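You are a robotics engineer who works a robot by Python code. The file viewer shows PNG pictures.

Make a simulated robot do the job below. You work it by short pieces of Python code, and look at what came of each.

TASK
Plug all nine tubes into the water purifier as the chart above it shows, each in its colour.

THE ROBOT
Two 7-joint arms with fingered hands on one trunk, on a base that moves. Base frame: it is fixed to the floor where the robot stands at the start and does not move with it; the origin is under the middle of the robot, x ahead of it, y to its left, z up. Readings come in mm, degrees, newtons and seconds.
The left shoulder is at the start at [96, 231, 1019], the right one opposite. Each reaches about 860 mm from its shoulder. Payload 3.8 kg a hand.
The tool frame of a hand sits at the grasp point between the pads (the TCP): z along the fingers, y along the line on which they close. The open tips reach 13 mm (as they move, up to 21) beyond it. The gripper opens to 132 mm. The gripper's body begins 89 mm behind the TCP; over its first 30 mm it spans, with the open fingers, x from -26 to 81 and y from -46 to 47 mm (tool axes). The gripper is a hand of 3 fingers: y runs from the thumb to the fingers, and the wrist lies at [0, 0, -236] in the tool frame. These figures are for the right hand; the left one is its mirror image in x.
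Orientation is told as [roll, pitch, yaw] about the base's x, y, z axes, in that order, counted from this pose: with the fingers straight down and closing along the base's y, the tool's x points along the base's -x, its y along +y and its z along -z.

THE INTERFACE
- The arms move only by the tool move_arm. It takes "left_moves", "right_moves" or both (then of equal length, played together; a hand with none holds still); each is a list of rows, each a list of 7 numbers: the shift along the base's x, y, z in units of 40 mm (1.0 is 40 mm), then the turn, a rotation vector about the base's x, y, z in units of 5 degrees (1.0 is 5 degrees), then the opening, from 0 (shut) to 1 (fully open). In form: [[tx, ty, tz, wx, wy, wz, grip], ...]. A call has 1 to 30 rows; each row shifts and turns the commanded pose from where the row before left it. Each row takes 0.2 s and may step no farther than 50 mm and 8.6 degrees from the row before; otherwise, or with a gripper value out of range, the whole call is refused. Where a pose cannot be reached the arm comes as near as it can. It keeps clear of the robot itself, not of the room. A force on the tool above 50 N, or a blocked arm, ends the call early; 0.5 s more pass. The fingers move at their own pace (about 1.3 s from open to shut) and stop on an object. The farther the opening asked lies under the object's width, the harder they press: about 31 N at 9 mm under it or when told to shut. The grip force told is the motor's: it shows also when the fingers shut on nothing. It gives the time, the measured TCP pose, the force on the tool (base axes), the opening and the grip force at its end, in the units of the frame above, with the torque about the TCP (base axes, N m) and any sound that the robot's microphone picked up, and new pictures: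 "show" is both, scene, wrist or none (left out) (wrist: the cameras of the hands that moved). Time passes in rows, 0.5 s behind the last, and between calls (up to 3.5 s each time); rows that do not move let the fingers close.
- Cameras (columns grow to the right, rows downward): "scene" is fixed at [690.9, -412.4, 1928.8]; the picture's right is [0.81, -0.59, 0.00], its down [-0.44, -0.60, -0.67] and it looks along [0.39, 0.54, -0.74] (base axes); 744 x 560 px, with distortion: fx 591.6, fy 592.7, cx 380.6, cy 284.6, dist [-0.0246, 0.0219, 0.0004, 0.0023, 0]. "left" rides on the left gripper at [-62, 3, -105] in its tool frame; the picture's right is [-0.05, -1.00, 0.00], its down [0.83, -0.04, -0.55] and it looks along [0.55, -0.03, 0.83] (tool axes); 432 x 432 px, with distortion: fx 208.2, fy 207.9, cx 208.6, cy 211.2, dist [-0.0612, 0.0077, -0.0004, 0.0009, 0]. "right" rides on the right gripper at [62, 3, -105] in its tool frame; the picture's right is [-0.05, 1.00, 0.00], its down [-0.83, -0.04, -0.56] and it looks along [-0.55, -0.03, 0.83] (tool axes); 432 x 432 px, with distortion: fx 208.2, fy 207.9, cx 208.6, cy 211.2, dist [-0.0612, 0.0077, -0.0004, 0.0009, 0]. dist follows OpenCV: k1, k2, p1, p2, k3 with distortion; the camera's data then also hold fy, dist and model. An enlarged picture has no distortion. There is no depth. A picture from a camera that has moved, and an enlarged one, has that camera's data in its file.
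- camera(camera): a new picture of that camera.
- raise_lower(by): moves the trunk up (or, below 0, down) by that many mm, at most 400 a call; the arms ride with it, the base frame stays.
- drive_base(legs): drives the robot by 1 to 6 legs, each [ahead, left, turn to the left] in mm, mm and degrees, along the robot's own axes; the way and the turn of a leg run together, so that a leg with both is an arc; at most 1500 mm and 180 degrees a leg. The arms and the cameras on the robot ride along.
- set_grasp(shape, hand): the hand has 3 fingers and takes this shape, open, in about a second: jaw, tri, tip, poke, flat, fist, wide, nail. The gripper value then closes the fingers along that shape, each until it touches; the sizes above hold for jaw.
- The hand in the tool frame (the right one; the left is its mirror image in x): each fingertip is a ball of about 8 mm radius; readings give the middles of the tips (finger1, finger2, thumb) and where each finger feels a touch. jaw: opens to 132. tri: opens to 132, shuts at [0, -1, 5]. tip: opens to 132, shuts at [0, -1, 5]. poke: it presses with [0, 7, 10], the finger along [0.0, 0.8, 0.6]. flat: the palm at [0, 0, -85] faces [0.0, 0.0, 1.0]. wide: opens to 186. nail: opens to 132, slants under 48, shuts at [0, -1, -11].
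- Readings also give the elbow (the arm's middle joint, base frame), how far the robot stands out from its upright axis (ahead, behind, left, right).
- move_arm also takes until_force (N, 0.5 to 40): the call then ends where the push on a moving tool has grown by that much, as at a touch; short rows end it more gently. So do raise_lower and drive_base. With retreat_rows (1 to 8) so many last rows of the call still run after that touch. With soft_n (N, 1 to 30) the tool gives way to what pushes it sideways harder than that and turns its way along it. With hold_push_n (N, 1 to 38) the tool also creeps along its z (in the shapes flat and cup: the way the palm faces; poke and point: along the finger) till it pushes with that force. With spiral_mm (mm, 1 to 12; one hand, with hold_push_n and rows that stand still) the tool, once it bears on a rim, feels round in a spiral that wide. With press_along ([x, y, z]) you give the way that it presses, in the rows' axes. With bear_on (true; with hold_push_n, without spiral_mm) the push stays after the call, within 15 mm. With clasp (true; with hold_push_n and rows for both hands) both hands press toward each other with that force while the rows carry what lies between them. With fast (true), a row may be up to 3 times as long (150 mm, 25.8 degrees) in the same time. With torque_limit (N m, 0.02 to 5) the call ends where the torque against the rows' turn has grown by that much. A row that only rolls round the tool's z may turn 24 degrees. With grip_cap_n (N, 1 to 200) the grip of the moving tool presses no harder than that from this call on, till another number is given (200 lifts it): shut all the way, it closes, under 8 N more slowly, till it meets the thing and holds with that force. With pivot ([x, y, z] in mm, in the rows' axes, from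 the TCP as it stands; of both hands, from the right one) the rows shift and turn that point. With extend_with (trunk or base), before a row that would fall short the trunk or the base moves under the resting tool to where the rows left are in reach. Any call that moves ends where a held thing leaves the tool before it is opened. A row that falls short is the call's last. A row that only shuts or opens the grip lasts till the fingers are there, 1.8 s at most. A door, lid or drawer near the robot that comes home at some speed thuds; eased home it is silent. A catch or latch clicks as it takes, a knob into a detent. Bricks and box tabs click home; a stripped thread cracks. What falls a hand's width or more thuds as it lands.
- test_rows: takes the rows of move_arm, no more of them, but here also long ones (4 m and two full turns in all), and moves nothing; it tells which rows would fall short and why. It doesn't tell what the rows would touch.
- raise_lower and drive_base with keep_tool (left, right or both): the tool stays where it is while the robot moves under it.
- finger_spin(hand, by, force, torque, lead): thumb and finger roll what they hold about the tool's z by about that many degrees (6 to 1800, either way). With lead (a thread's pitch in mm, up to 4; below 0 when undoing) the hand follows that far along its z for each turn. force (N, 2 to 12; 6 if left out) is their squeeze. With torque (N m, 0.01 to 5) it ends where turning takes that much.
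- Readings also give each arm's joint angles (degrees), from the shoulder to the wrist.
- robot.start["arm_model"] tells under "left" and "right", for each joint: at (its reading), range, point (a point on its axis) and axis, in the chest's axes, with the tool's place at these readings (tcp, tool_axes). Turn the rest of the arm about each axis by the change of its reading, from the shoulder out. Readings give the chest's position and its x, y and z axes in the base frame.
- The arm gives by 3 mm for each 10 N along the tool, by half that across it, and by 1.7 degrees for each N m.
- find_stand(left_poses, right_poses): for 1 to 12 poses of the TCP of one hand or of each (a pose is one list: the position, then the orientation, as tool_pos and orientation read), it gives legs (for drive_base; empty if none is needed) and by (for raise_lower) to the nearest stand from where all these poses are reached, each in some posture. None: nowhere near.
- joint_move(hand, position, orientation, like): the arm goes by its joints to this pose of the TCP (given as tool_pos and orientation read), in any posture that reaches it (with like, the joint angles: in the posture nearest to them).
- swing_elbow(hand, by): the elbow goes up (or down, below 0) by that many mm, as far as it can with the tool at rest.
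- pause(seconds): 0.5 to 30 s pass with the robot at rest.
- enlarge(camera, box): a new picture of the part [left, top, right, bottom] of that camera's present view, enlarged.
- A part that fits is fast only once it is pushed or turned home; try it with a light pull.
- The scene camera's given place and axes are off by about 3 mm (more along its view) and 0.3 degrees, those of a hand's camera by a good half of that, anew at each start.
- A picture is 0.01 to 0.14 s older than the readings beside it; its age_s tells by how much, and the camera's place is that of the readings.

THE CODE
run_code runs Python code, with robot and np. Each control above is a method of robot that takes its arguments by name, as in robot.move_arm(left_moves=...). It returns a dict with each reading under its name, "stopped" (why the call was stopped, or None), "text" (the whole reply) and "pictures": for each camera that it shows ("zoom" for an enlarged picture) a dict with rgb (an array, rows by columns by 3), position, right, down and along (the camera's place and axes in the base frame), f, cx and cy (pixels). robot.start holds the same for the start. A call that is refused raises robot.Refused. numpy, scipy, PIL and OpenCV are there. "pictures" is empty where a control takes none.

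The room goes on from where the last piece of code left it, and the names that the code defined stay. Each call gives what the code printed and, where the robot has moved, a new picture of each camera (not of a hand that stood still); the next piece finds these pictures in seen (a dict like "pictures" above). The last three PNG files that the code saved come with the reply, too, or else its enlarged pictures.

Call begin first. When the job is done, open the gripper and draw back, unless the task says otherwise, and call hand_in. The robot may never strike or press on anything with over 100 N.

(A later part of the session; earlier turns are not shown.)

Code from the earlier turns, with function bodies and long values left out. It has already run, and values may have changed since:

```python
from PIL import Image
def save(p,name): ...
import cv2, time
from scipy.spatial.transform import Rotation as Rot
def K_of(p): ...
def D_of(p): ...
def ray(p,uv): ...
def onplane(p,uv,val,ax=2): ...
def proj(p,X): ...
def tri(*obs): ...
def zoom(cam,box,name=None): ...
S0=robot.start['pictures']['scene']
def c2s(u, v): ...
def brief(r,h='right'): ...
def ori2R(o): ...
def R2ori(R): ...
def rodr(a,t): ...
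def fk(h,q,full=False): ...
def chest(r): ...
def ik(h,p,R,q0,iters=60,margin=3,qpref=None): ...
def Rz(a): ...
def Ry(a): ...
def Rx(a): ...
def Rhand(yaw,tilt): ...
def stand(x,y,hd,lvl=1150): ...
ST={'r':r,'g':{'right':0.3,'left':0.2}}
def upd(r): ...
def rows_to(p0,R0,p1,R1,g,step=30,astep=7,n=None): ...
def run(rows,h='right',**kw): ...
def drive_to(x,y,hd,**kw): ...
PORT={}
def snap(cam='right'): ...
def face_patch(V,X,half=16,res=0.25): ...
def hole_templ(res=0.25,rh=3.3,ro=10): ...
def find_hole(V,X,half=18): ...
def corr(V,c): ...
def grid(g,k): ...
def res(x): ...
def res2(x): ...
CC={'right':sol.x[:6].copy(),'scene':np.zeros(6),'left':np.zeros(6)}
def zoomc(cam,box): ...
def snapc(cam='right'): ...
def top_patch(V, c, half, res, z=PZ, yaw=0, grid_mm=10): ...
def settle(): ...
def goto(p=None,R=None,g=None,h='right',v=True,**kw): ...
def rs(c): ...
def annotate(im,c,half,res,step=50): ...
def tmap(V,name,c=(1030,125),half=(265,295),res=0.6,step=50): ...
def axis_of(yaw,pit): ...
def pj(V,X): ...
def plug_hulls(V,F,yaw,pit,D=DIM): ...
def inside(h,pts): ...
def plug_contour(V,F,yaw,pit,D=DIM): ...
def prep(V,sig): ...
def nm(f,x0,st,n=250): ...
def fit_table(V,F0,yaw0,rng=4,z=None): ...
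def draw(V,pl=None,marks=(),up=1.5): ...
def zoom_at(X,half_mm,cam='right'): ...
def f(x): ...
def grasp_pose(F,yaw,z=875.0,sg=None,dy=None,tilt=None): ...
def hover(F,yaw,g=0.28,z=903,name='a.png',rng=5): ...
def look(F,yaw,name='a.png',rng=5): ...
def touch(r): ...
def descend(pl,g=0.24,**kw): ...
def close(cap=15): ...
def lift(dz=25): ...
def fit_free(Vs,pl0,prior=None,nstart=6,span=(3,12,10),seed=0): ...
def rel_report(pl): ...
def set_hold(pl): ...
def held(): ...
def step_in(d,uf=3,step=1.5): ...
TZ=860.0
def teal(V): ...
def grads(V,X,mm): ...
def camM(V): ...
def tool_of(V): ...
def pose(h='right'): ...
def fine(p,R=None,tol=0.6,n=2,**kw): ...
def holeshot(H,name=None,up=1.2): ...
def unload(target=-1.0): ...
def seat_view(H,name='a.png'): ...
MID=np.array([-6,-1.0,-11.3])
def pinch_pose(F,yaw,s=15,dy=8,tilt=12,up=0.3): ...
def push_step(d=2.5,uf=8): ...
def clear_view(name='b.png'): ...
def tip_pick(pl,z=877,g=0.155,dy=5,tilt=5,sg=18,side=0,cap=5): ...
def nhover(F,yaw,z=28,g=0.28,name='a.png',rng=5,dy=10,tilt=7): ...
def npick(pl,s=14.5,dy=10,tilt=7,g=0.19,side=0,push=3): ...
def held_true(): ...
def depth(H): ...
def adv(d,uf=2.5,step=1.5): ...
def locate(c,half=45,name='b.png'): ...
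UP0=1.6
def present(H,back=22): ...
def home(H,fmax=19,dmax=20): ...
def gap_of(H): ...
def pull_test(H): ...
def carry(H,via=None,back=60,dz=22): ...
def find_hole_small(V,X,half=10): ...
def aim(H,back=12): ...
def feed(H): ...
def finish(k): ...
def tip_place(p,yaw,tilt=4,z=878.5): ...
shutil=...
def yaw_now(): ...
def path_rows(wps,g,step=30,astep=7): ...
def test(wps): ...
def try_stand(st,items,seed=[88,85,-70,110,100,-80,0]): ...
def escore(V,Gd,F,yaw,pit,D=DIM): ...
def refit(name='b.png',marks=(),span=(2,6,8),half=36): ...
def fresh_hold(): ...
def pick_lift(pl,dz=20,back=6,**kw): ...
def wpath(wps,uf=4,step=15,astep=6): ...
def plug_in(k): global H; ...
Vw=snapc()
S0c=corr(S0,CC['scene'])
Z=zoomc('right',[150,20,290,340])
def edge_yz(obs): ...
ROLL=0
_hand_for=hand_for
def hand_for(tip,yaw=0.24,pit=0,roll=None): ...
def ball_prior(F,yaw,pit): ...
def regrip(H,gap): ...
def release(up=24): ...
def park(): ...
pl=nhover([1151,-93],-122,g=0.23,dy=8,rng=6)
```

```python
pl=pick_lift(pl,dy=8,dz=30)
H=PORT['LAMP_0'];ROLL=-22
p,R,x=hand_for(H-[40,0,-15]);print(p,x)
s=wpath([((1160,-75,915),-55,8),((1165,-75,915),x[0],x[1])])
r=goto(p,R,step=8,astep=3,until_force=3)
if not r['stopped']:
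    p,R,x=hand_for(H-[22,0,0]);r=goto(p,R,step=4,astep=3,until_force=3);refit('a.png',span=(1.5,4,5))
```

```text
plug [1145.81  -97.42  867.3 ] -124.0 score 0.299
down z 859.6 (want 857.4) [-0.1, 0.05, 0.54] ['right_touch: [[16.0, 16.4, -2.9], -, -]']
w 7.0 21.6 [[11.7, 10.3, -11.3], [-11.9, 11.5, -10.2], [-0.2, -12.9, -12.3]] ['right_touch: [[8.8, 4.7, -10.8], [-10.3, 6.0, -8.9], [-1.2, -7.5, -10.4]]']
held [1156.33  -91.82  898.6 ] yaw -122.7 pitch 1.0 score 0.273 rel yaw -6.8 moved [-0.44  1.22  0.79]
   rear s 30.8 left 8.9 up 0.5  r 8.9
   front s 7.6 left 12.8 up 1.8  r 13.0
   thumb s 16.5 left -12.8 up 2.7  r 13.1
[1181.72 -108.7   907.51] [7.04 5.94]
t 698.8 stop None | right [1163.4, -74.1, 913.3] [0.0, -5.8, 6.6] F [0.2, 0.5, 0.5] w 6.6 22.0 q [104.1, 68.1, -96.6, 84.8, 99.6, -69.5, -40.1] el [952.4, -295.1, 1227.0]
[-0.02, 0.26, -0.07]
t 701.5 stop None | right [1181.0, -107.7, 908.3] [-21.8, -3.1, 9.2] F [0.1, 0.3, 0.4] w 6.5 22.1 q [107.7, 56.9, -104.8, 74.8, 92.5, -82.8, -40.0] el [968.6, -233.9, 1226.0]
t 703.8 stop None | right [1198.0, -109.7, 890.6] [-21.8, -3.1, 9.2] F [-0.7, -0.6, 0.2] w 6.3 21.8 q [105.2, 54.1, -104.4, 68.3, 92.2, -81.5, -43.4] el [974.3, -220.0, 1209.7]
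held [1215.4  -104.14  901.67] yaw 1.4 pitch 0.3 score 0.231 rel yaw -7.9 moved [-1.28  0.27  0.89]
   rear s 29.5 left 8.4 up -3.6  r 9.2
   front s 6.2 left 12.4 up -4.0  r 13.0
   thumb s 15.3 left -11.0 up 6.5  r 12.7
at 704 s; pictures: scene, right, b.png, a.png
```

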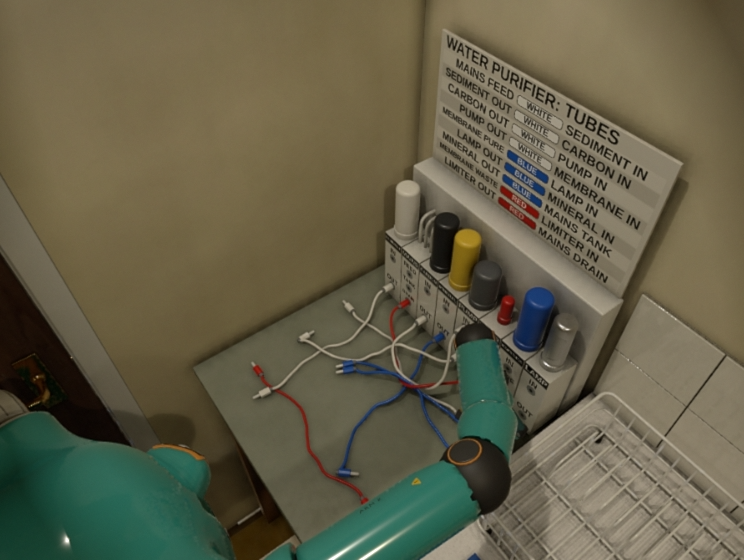

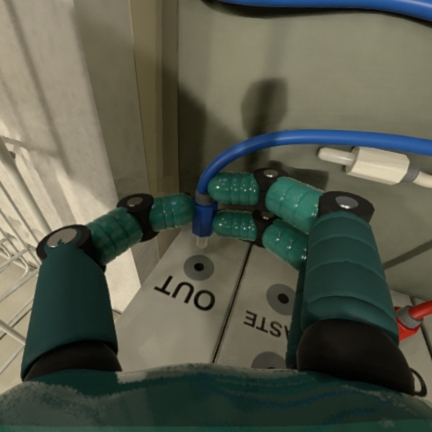

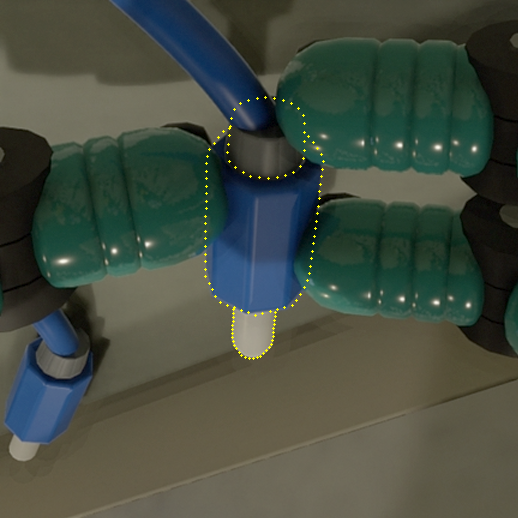

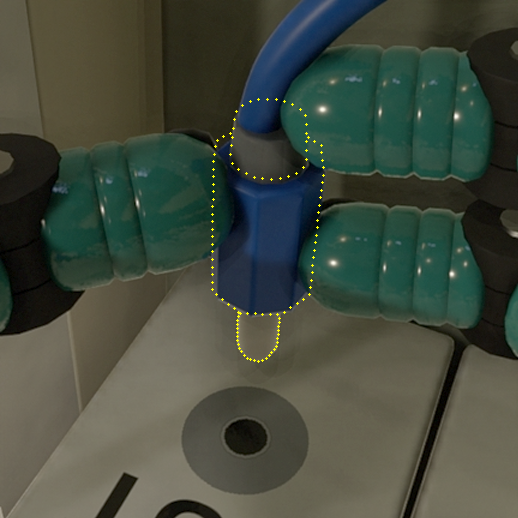

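```python
def plug_in(k,pres=True):
    global H
    H=PORT[k]
    if pres:present(H)
    aim(H);feed(H)
    if depth(H)>6.5:
        shutil.copy('a.png','c.png');ok=finish(k)
        if ok:
            import os;os.remove('c.png');park()
plug_in('LAMP_0',False)
```

```text
hand [1210.77 -109.32  891.89] yaw,tilt [6.55 5.42] hole seen off [ 0.   -0.25  0.25] 0.86 rest [ 0.84  0.06 -0.45]
 free [8 0 0] depth -4.8 F [0.36, 0.27, -0.09] Tz -0.05 w 6.3 []
 stop [6 0 0] depth -0.9 F [-0.53, 1.28, 0.51] Tz 0.02 w 6.3 []
 free [0.  0.9 0.4] depth -0.0 F [-0.17, 0.66, 0.23] Tz -0.02 w 6.0 []
 free [3 0 0] depth 2.7 F [-2.85, 0.25, 0.51] Tz -0.03 w 6.0 []
 free [3 0 0] depth 6.4 F [-2.96, 0.08, 0.62] Tz -0.04 w 6.0 []
 free [3 0 0] depth 7.4 F [-5.12, 0.36, 1.68] Tz -0.04 w 6.0 []
 free [2.5 0.  0. ] depth 7.8 F [-7.58, 0.7, 0.26] Tz 0.01 w 6.0 []
 free [2.5 0.  0. ] depth 10.1 F [-11.12, 0.02, 0.76] Tz 0.02 w 6.6 []
 free [2.5 0.  0. ] depth 14.1 F [-9.67, -0.19, 2.5] Tz -0.03 w 6.6 ['heard: snap']
 free [2 0 0] depth 13.2 F [-12.09, -0.92, 2.64] Tz -0.03 w 6.6 []
unloaded [-0.92, 1.94, 0.58]
 stop [-3  0  0] depth 14.4 F [0.98, 0.49, 1.31] Tz -0.07 w 6.2 []
gap -0.2 (score 0.22, ring 0.72)
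DONE ['MIN_0', 'SED_0', 'MAINS_0', 'PUMP_0', 'CARB_0', 'LIM_0', 'PUMP_2', 'LAMP_0']
at 734 s; pictures: scene, right, a.png, b.png
```

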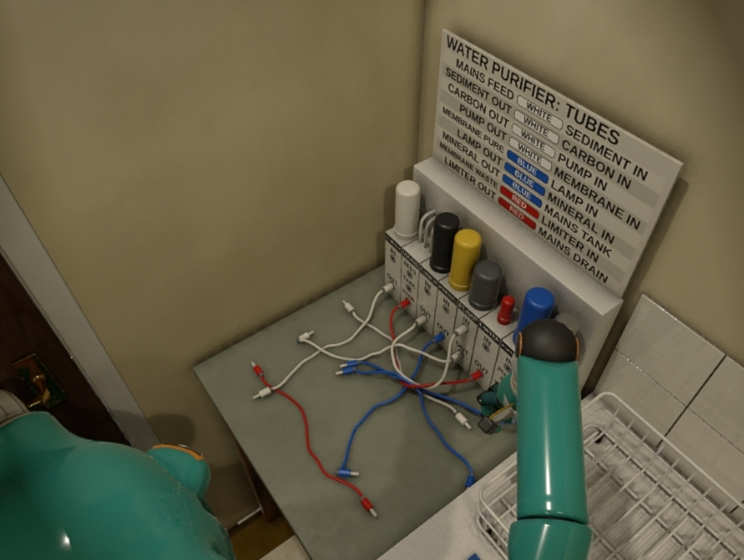

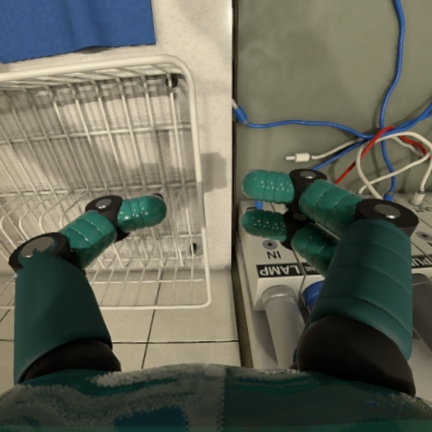

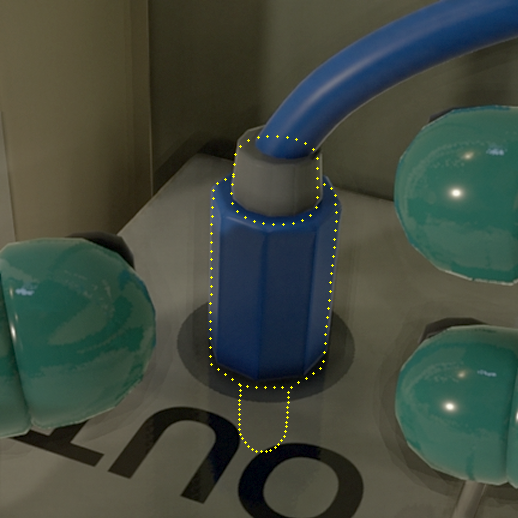

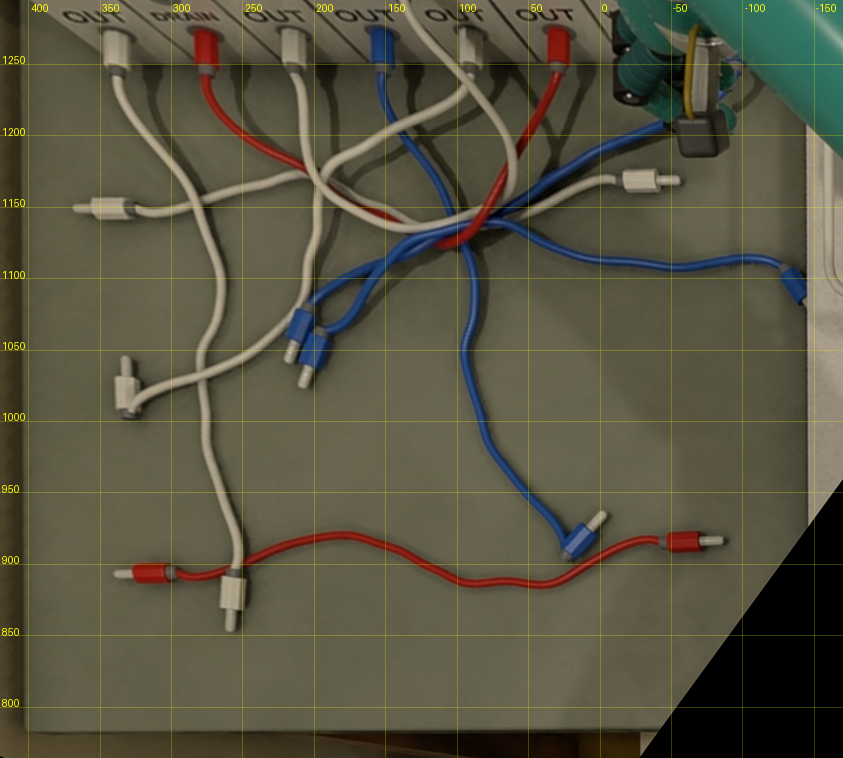

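```python
ROLL=0
goto([1110,-70,1090],Rhand(-50,5),g=0.2,step=30,v=False)
goto([1110,-75,900],Rhand(-90,3),v=True)
locate([1110,-95],55)
```

```text
t 738.4 stop None | right [1106.5, -73.0, 898.4] [-0.1, -2.9, -89.9] F [-0.5, 0.0, -0.2] w 25.8 0.1 q [107.5, 68.1, -102.9, 92.4, 102.9, -70.8, 62.1] el [952.1, -293.7, 1237.4]
at 738 s; pictures: scene, right, b.png
```

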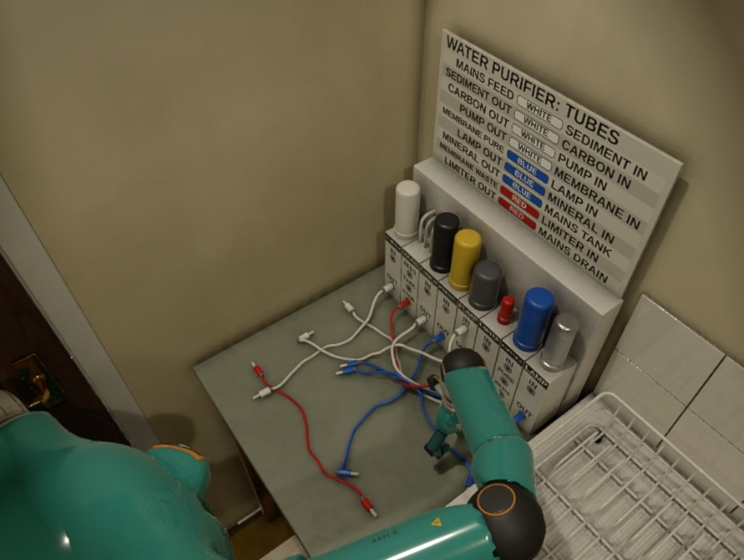

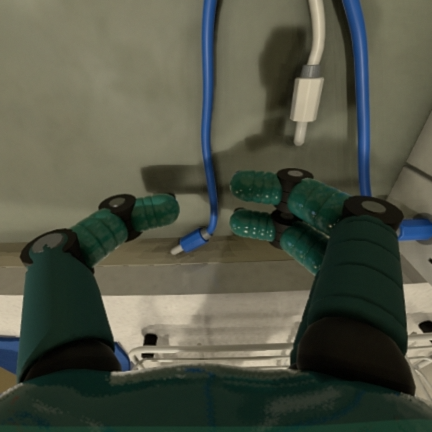

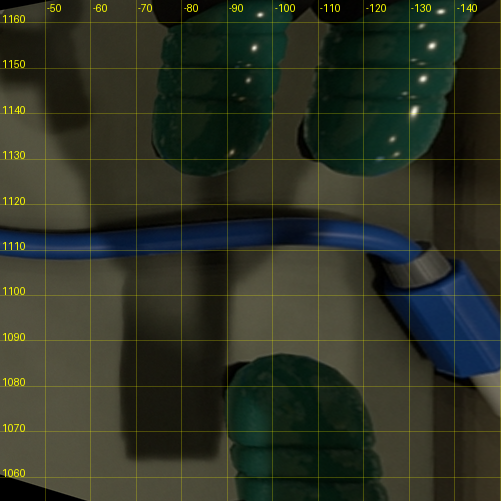

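```python
def tube_pick(xy,yaw,g=0.15,cap=6):
    R=Rhand(yaw,1.5);goto([xy[0],xy[1],872],R,g=g,v=False);fine(np.array([xy[0],xy[1],872.]),R,tol=1,n=1)
    r=run([[0,0,-2/40,0,0,0,g]]*10,until_force=2.5);r=settle();print('down',pose()[0],touch(r))
    run([[0,0,0,0,0,0,0]]*6,grip_cap_n=cap,hold_push_n=3);r=settle();print('w',r['right_gripper_width'],r['right_gripper_force'],r['right_fingertips'],touch(r))
tube_pick([1113.5,-90],-88)
goto([1110,-75,885],step=6,v=False);s=wpath([((1070,-60,930),-80,3)]);print(touch(ST['r']))
```

```text
down [1114.31  -89.03  858.19] ['right_touch: [[14.7, 14.4, -3.8], -, -]']
w 0.0 6.2 [[11.2, 6.8, -10.0], [-11.3, 6.5, -10.3], [0.8, -11.4, -11.0]] ['right_touch: [[12.0, 5.8, -2.9], [-10.7, 5.6, -1.2], [2.3, -9.4, -1.3]]']
t 752.3 stop None | right [1068.3, -60.5, 929.3] [-0.2, -3.2, -79.8] F [0.5, 0.4, -0.1] w 0.0 6.6 q [109.7, 70.9, -99.1, 102.4, 101.3, -74.7, 60.5] el [939.6, -305.2, 1250.6]
[0.21, 0.16, -0.34]
[]
at 752 s; pictures: scene, right
```

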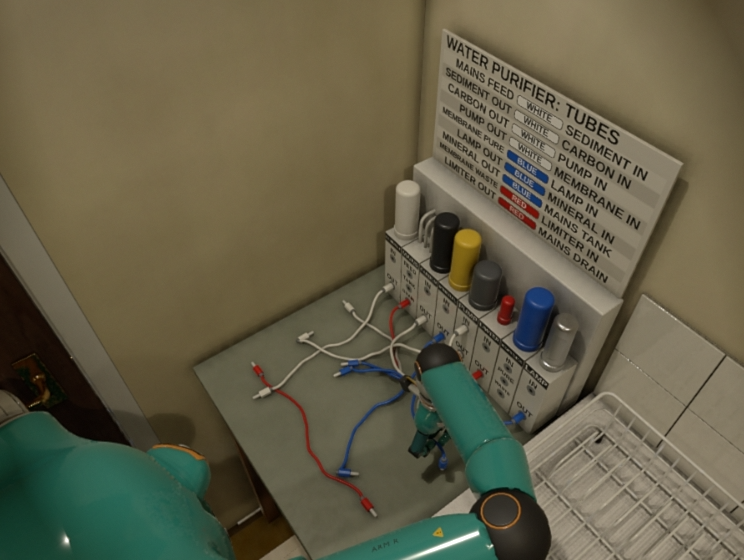

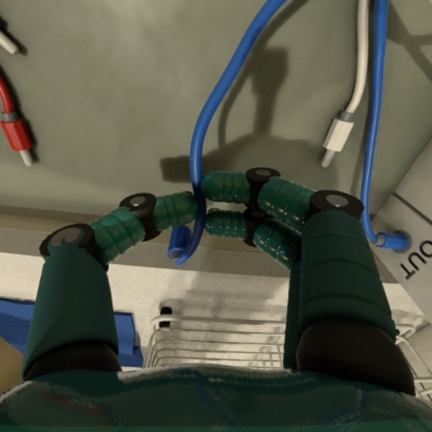

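```python
s=wpath([((960,-60,990),-70,3),((930,-50,1090),-55,8)],uf=3);print(touch(ST['r']))
V1=robot.camera(camera='scene')['pictures']['scene'];save(V1,'a.png')
if not s:s=wpath([((930,-40,1170),-45,15)],uf=3);print(touch(ST['r']))
```

```text
t 762.5 stop None | right [928.5, -49.7, 1089.9] [0.0, -7.9, -54.8] F [-0.2, 0.4, -0.3] w 0.0 5.5 q [130.3, 76.9, -88.3, 125.4, 116.0, -92.4, 57.8] el [897.7, -321.0, 1332.5]
[0.17, 0.03, -0.62]
[]
t 766.8 stop None | right [930.3, -39.2, 1168.7] [0.1, -15.1, -45.1] F [-0.1, 0.0, 0.3] w 0.0 5.6 q [139.8, 71.3, -85.9, 117.8, 119.7, -103.5, 48.8] el [887.1, -288.7, 1367.4]
[-0.3, 0.15, -0.57]
[]
at 767 s; pictures: scene, right, a.png
```

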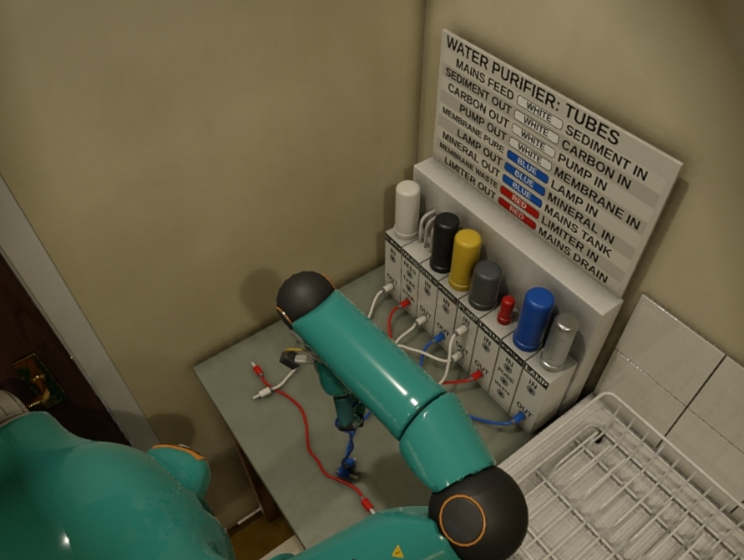

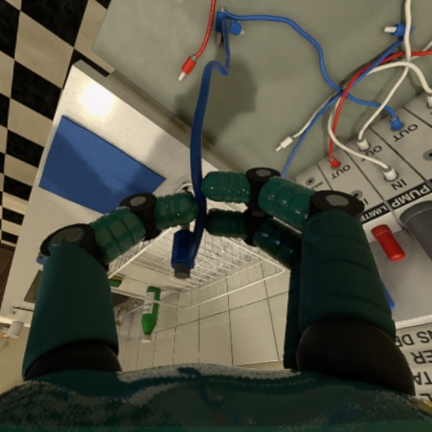

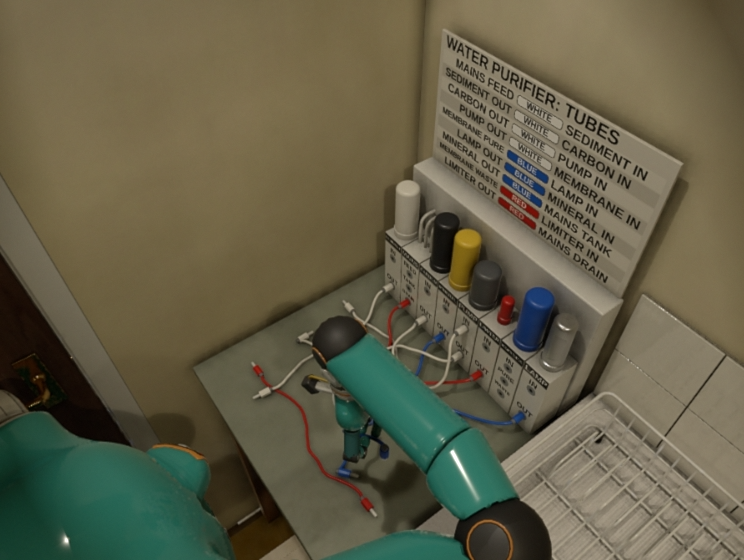

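```python
s=wpath([((975,160,1185),-70,10)],uf=3,step=20);settle();settle()
save(robot.camera(camera='scene')['pictures']['scene'],'a.png')
s=wpath([((990,130,1120),-75,5),((1025,30,1000),-78,3),((1055,-55,910),-78,2),((1050,-40,880),-78,2),((1047,-25,864),-78,2)],uf=3,step=20)
goto(g=0.25,v=False);goto(pose()[0]+[0,0,60],step=10,v=False);park();
```

```text
t 776.3 stop None | right [972.1, 158.5, 1184.3] [0.0, -10.2, -69.4] F [-0.2, -1.3, -0.4] w 0.0 6.0 q [138.2, 34.9, -89.2, 69.1, 120.7, -105.5, 61.3] el [897.7, -89.0, 1364.5]
[0.03, 0.43, -0.41]
t 795.3 stop None | right [1048.8, -21.7, 862.6] [0.0, -2.0, -78.0] F [-0.7, -1.0, -0.1] w 0.0 5.6 q [107.5, 63.2, -104.6, 102.8, 97.3, -64.9, 66.1] el [958.7, -267.5, 1230.0]
[-0.22, -0.21, 0.12]
at 807 s; pictures: scene, right, a.png, b.png
```

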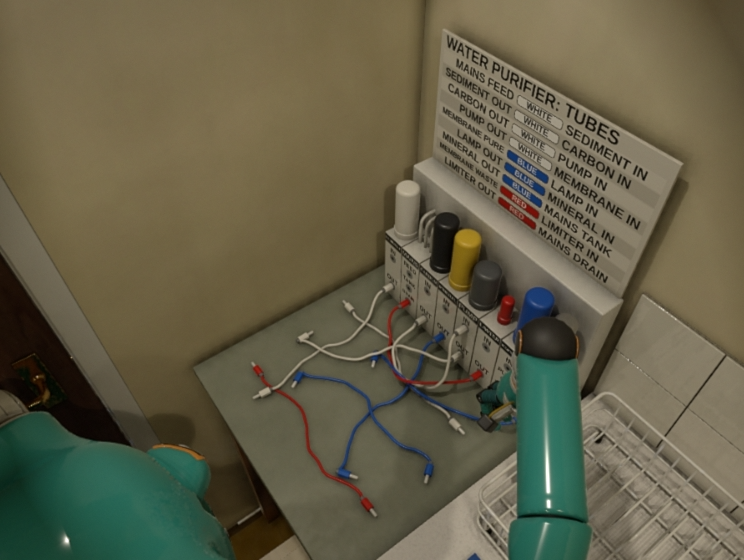

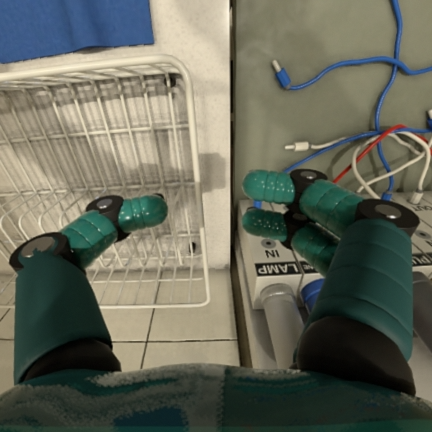

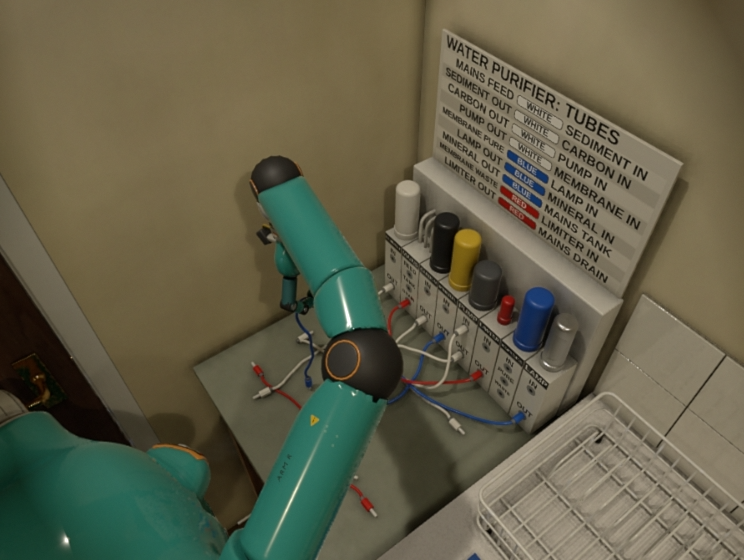

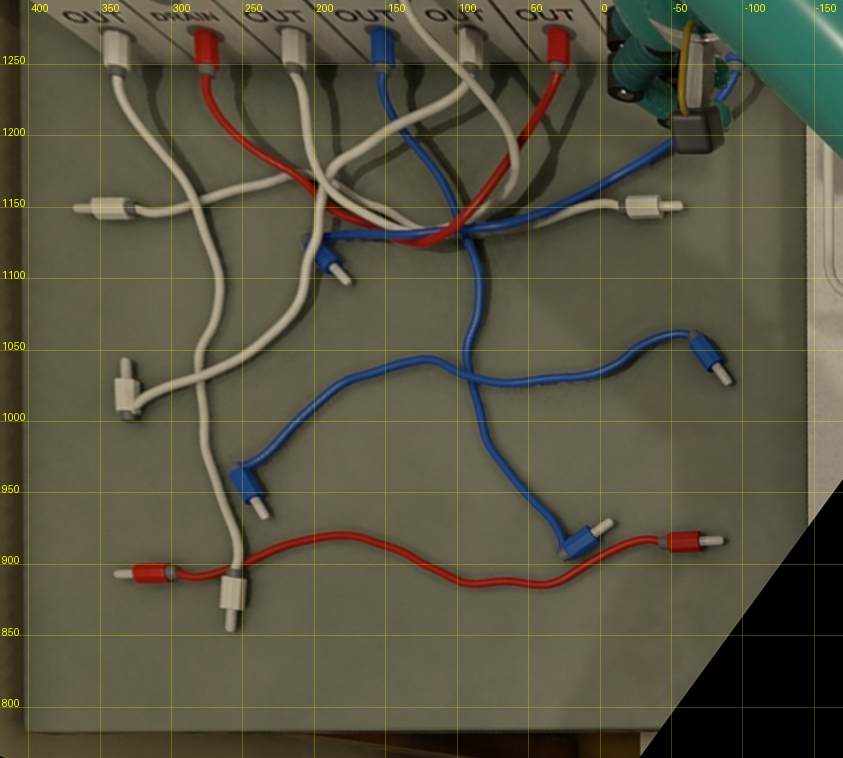

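```python
Sv=zoomc('scene',[395,365,505,435])
goto([1150,-60,1080],Rhand(-40,3),g=0.3,step=30,v=False)
goto([1160,-10,960],Rhand(-72,0),g=0.4,v=True)
Wv=snapc()
def blue_mask(V):
    I=V['rgb'].astype(np.float32)+3;return ((I[...,2]>1.7*I[...,0])&(I[...,2]>1.25*I[...,1])).astype(np.float32)
def cross_section(Vs,maskf,ax,val,rng0,rngz):
    a=np.arange(*rng0,0.5);z=np.arange(*rngz,0.5);A,Zz=np.meshgrid(a,z,indexing='ij')
    P=np.stack([A,np.full_like(A,val),Zz],-1) if ax==1 else np.stack([np.full_like(A,val),A,Zz],-1)
    m=np.ones(A.shape,np.float32)
    for V_ in Vs:
        uv=proj(V_,P.reshape(-1,3)).reshape(A.shape+(2,)).astype(np.float32);m*=cv2.remap(maskf(V_),uv[...,0],uv[...,1],cv2.INTER_LINEAR)
    n,lab=cv2.connectedComponents((m>0.5).astype(np.uint8))
    return [(P[lab==i].mean(0),int((lab==i).sum())) for i in range(1,n)]
for y in (-30,-10,10,30,50):print(y,cross_section([Sv,Wv],blue_mask,1,y,(1110,1230),(860,920)))
```

```text
t 811.4 stop None | right [1160.4, -7.5, 956.7] [0.1, 0.0, -72.0] F [-0.3, 0.2, 0.6] w 51.7 0.1 q [110.3, 56.8, -97.7, 71.9, 109.4, -78.3, 36.3] el [967.6, -230.1, 1241.1]
-30 [(array([1182.39,  -30.  ,  868.11]), 271)]
-10 [(array([1172.88,  -10.  ,  865.64]), 186)]
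10 [(array([1159.35,   10.  ,  868.99]), 290)]
30 [(array([1146.56,   30.  ,  874.63]), 287)]
50 [(array([1133.92,   50.  ,  884.52]), 268)]
at 811 s; pictures: scene, right, 1424_zoom.png
```

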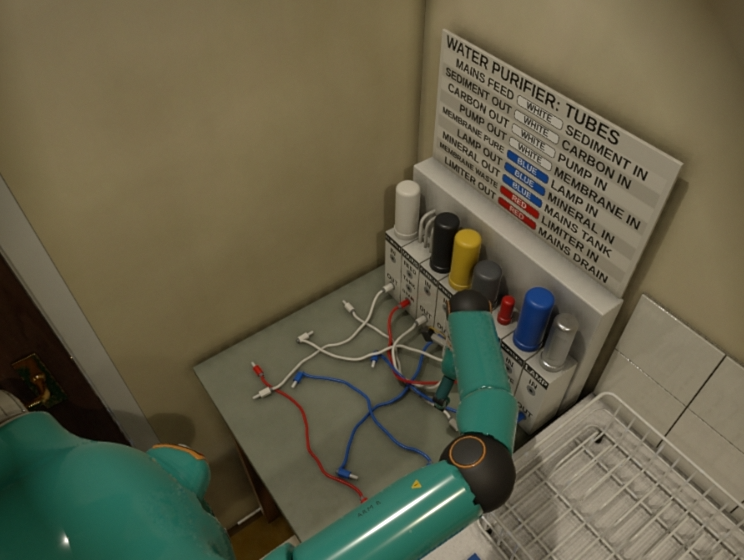

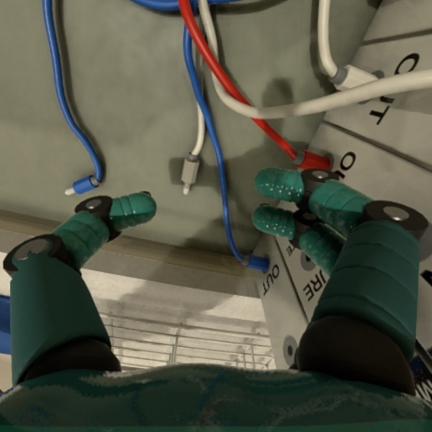

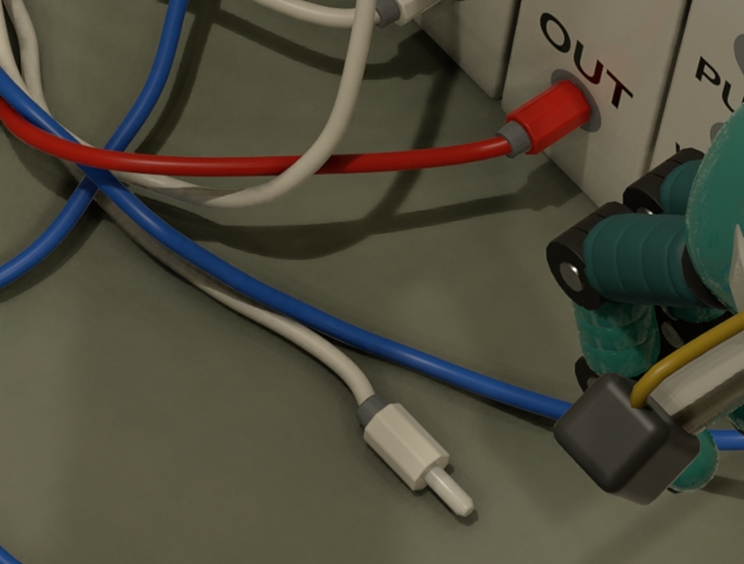

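```python
goto([1140,-50,965],Rhand(-55,5),v=False)
goto([1150,-70,930],Rhand(-25,12),g=0.4,v=True)
Wv2=snapc()
for y in (-30,-45,-60,-75,-90):print(y,cross_section([Wv2,Wv],blue_mask,1,y,(1150,1240),(860,920)))
```

```text
t 814.8 stop None | right [1148.0, -71.2, 929.9] [-0.4, -12.4, -25.0] F [0.3, -0.4, 0.0] w 51.7 0.1 q [109.2, 67.7, -100.5, 93.0, 91.9, -72.0, 2.5] el [949.3, -288.8, 1248.6]
-30 [(array([1182.13,  -30.  ,  865.92]), 256)]
-45 [(array([1189.11,  -45.  ,  869.04]), 274)]
-60 [(array([1195.37,  -60.  ,  875.19]), 235)]
-75 [(array([1200.99,  -75.  ,  883.55]), 239)]
-90 [(array([1209.07,  -90.  ,  891.76]), 247), (array([1217.44,  -90.  ,  917.41]), 40), (array([1227.87,  -90.  ,  917.78]), 38)]
at 815 s; pictures: scene, right
```

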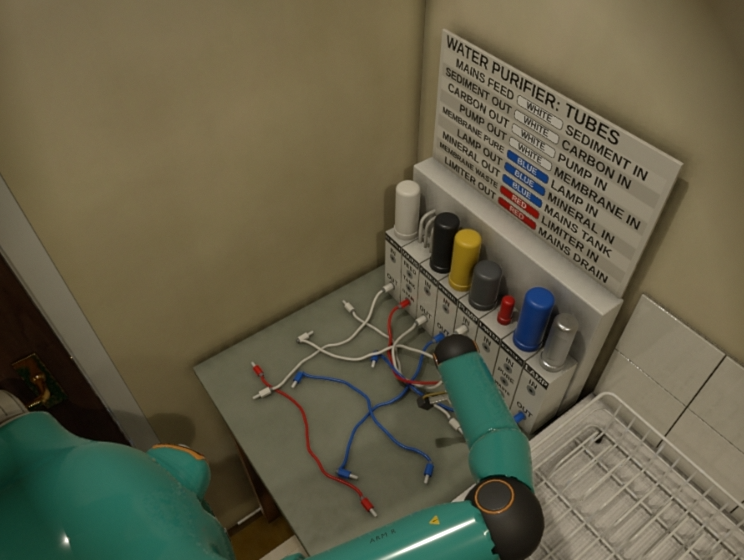

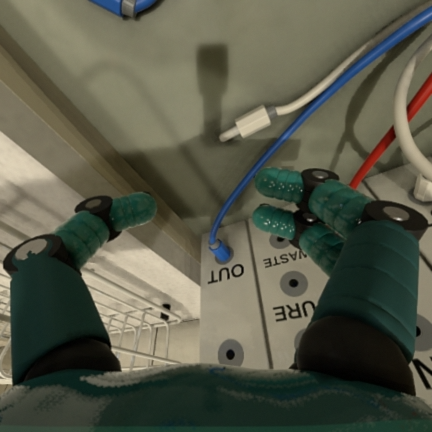

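```python
R=Rhand(-40,8)
goto([1199,-72,915],R,g=0.24,step=10,until_force=3)
r=goto([1199,-72,861],step=3,until_force=2.5)
print(touch(r))
if pose()[0][2]<866:
    run([[0,0,0,0,0,0,0]]*6,grip_cap_n=5);r=settle();print(r['right_gripper_width'],r['right_fingertips'],touch(r))
```

```text
t 817.8 stop None | right [1199.3, -71.4, 915.3] [0.1, -8.0, -40.0] F [1.3, 0.3, -1.0] w 31.0 0.1 q [104.9, 60.2, -98.0, 72.0, 99.0, -74.3, 2.3] el [969.3, -254.3, 1217.9]
t 822.5 stop None | right [1197.7, -74.4, 860.0] [0.2, -8.0, -40.0] F [-0.3, 0.9, 0.1] w 31.0 0.1 q [100.2, 58.0, -99.7, 70.8, 97.4, -68.5, 3.1] el [968.1, -250.1, 1191.1]
[]
0.0 [[12.7, 2.2, -10.2], [-11.8, 1.0, -10.1], [-0.2, -6.4, -11.3]] []
at 826 s; pictures: scene, right
```

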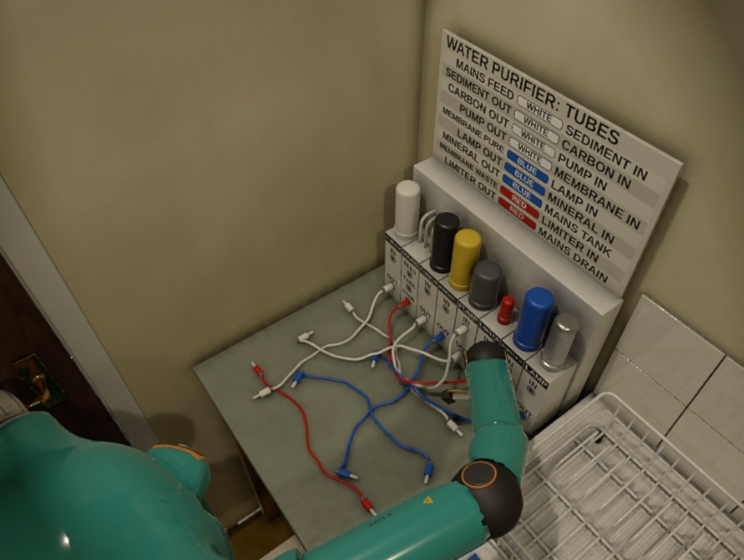

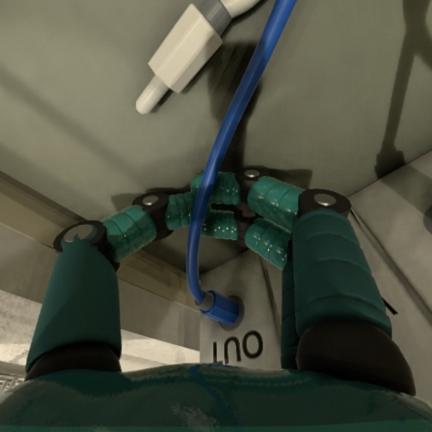

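```python
s=wpath([((1180,-72,895),-45,5),((1110,-65,915),-65,3),((1060,-60,935),-80,2)],uf=4,step=12)
save(robot.camera(camera='right')['pictures']['right'],'a.png')
if not s:s=wpath([((1015,-55,955),-85,2)],uf=4,step=12)
```

```text
t 835.1 stop stopped in row 13 (right hand): the force on the tool changed by as much as was asked; the commanded pose now lies on the row's line, as far along as the tool got | right [1097.3, -66.0, 917.8] [0.1, -2.8, -68.8] F [2.3, -0.1, -0.8] w 0.0 5.6 q [109.1, 69.6, -101.0, 96.4, 101.9, -72.3, 44.3] el [948.7, -297.6, 1246.2]
[1.32, -0.17, -0.57]
at 836 s; pictures: scene, right, a.png
```

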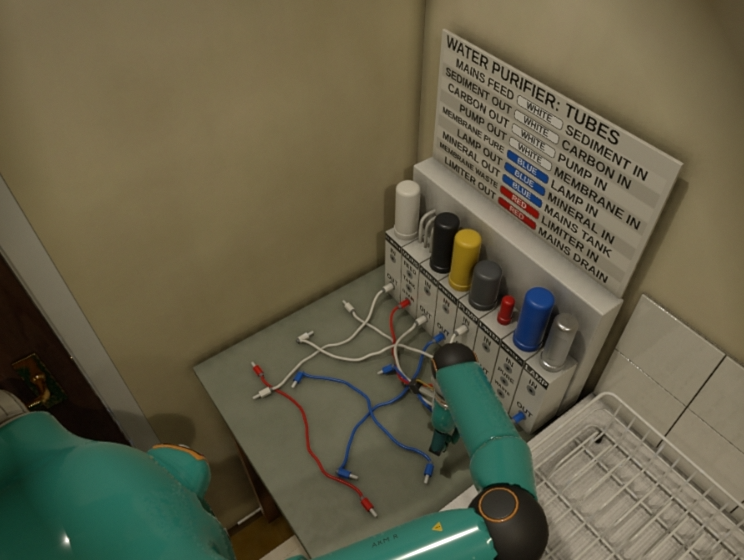

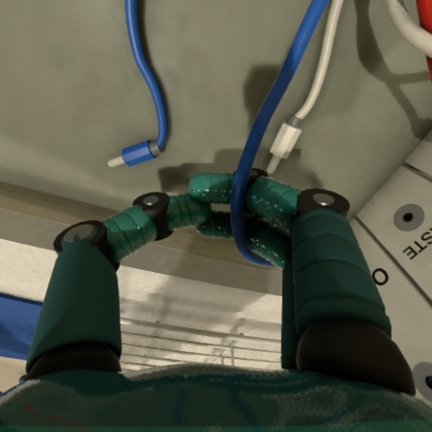

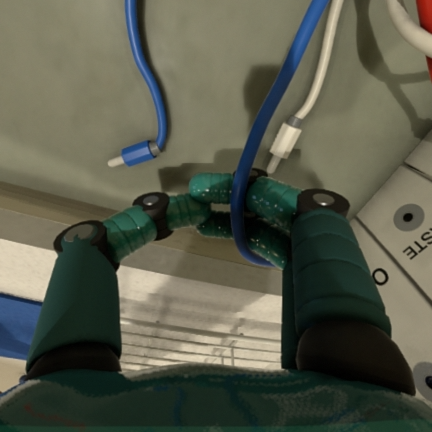

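```python
_=zoom('scene',[360,340,440,410],'a.png')
r=settle();print(r['right_mean force'],touch(r))
```

```text
[0.74, 0.06, -0.76] []
at 839 s; pictures: scene, a.png
```

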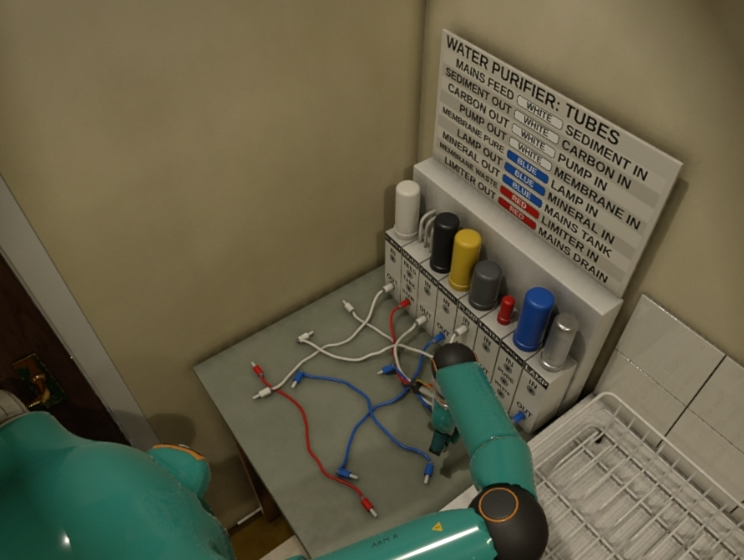

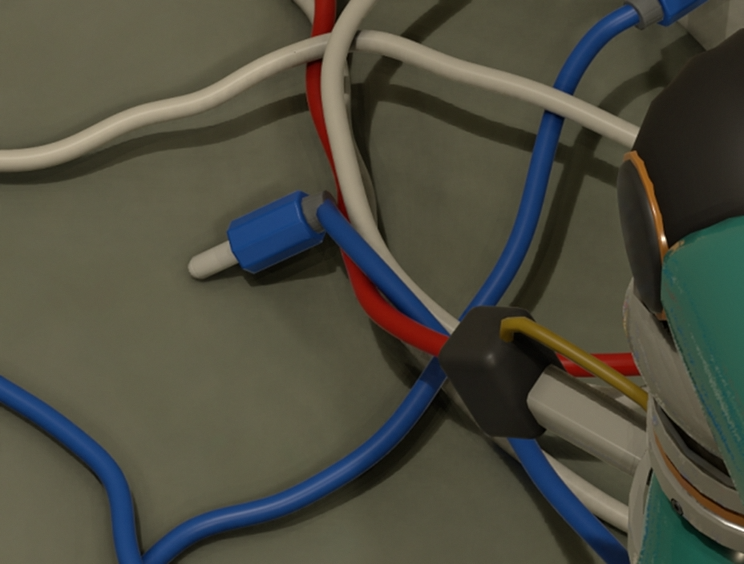

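```python
s=wpath([((1135,-68,905),-60,3)],uf=4,step=12)
goto(g=0.45,v=False)
p,R=pose();R2_=Rot.from_rotvec(Rz(-60)@[np.radians(35),0,0]).as_matrix()@R
goto(p+Rz(-60)@[0,12,8],R2_,step=8,astep=5,until_force=4)
save(robot.camera(camera='right')['pictures']['right'],'a.png')
```

```text
t 844.1 stop None | right [1134.9, -66.7, 905.2] [0.2, -3.3, -60.0] F [0.0, 0.5, -0.2] w 0.0 5.4 q [106.1, 66.1, -99.8, 87.0, 101.5, -72.3, 29.9] el [955.2, -284.6, 1231.3]
[-0.03, -0.28, -0.08]
t 848.8 stop None | right [1143.4, -60.6, 912.7] [35.5, -2.7, -61.5] F [-0.5, 0.0, 0.2] w 59.1 0.0 q [101.1, 82.4, -100.5, 116.5, 55.5, -46.1, 65.7] el [914.0, -369.2, 1231.3]
at 849 s; pictures: scene, right, a.png
```

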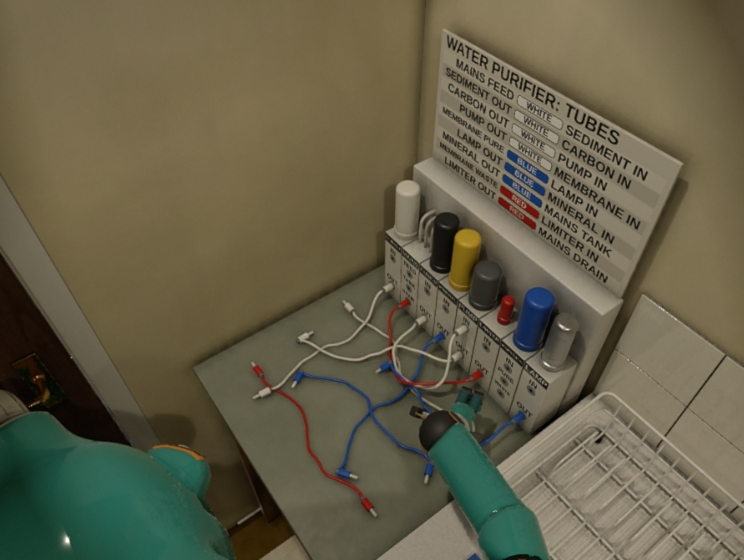

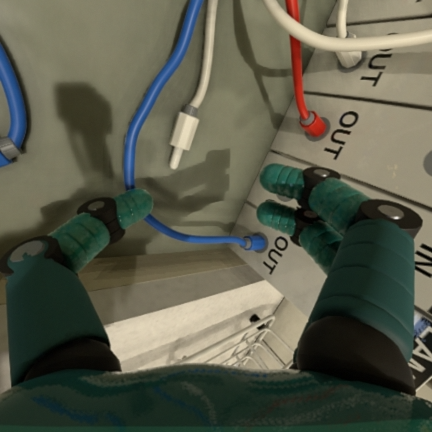

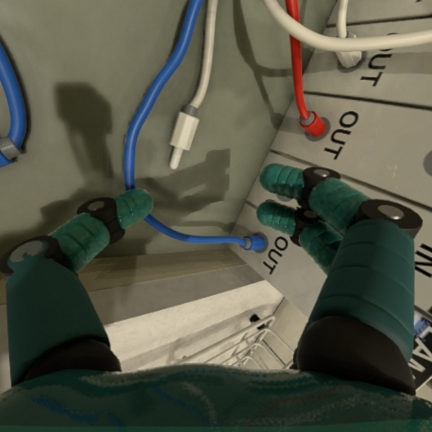

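```python
goto([1100,-60,990],Rhand(-70,5),g=0.25,v=False)
goto([930,-45,950],Rhand(-82,7),v=True)
pl=nhover([916,-69],-90,g=0.25,dy=8,rng=6)
pl=pick_lift(pl,dy=8,dz=35,back=3)
```

```text
t 853.0 stop None | right [929.5, -45.1, 950.3] [0.2, -6.7, -82.0] F [-0.3, 0.0, -0.2] w 34.0 0.1 q [118.6, 71.1, -101.0, 129.6, 100.3, -75.6, 89.9] el [935.8, -298.2, 1288.5]
t 854.6 stop None | right [916.0, -48.7, 883.7] [-0.1, -7.1, -82.1] F [-0.8, -0.7, 0.4] w 34.0 0.0 q [112.3, 67.0, -106.0, 131.3, 89.8, -69.6, 96.3] el [949.8, -283.7, 1250.4]
plug [916.28 -72.4  867.3 ] -88.1 score 0.29
plug [917.07 -70.84 867.3 ] -88.6 score 0.282
down z 860.2 (want 857.4) [-0.09, -0.41, 2.38] ['right_touch: [[15.5, 14.6, -2.9], -, -]']
w 6.4 21.9 [[12.4, 6.3, -10.9], [-11.5, 10.8, -11.7], [0.8, -15.4, -12.4]] ['right_touch: [[11.4, 3.6, -8.2], [-12.5, 6.0, -9.3], [1.0, -10.7, -11.2]]']
held [918.26 -67.72 903.17] yaw -74.6 pitch 1.4 score 0.255 rel yaw 5.7 moved [0.57 0.56 0.69]
   rear s 28.8 left 10.7 up -1.2  r 10.8
   front s 5.8 left 12.0 up 3.4  r 12.5
   thumb s 19.7 left -13.3 up 1.9  r 13.5
at 865 s; pictures: scene, right, a.png, b.png
```

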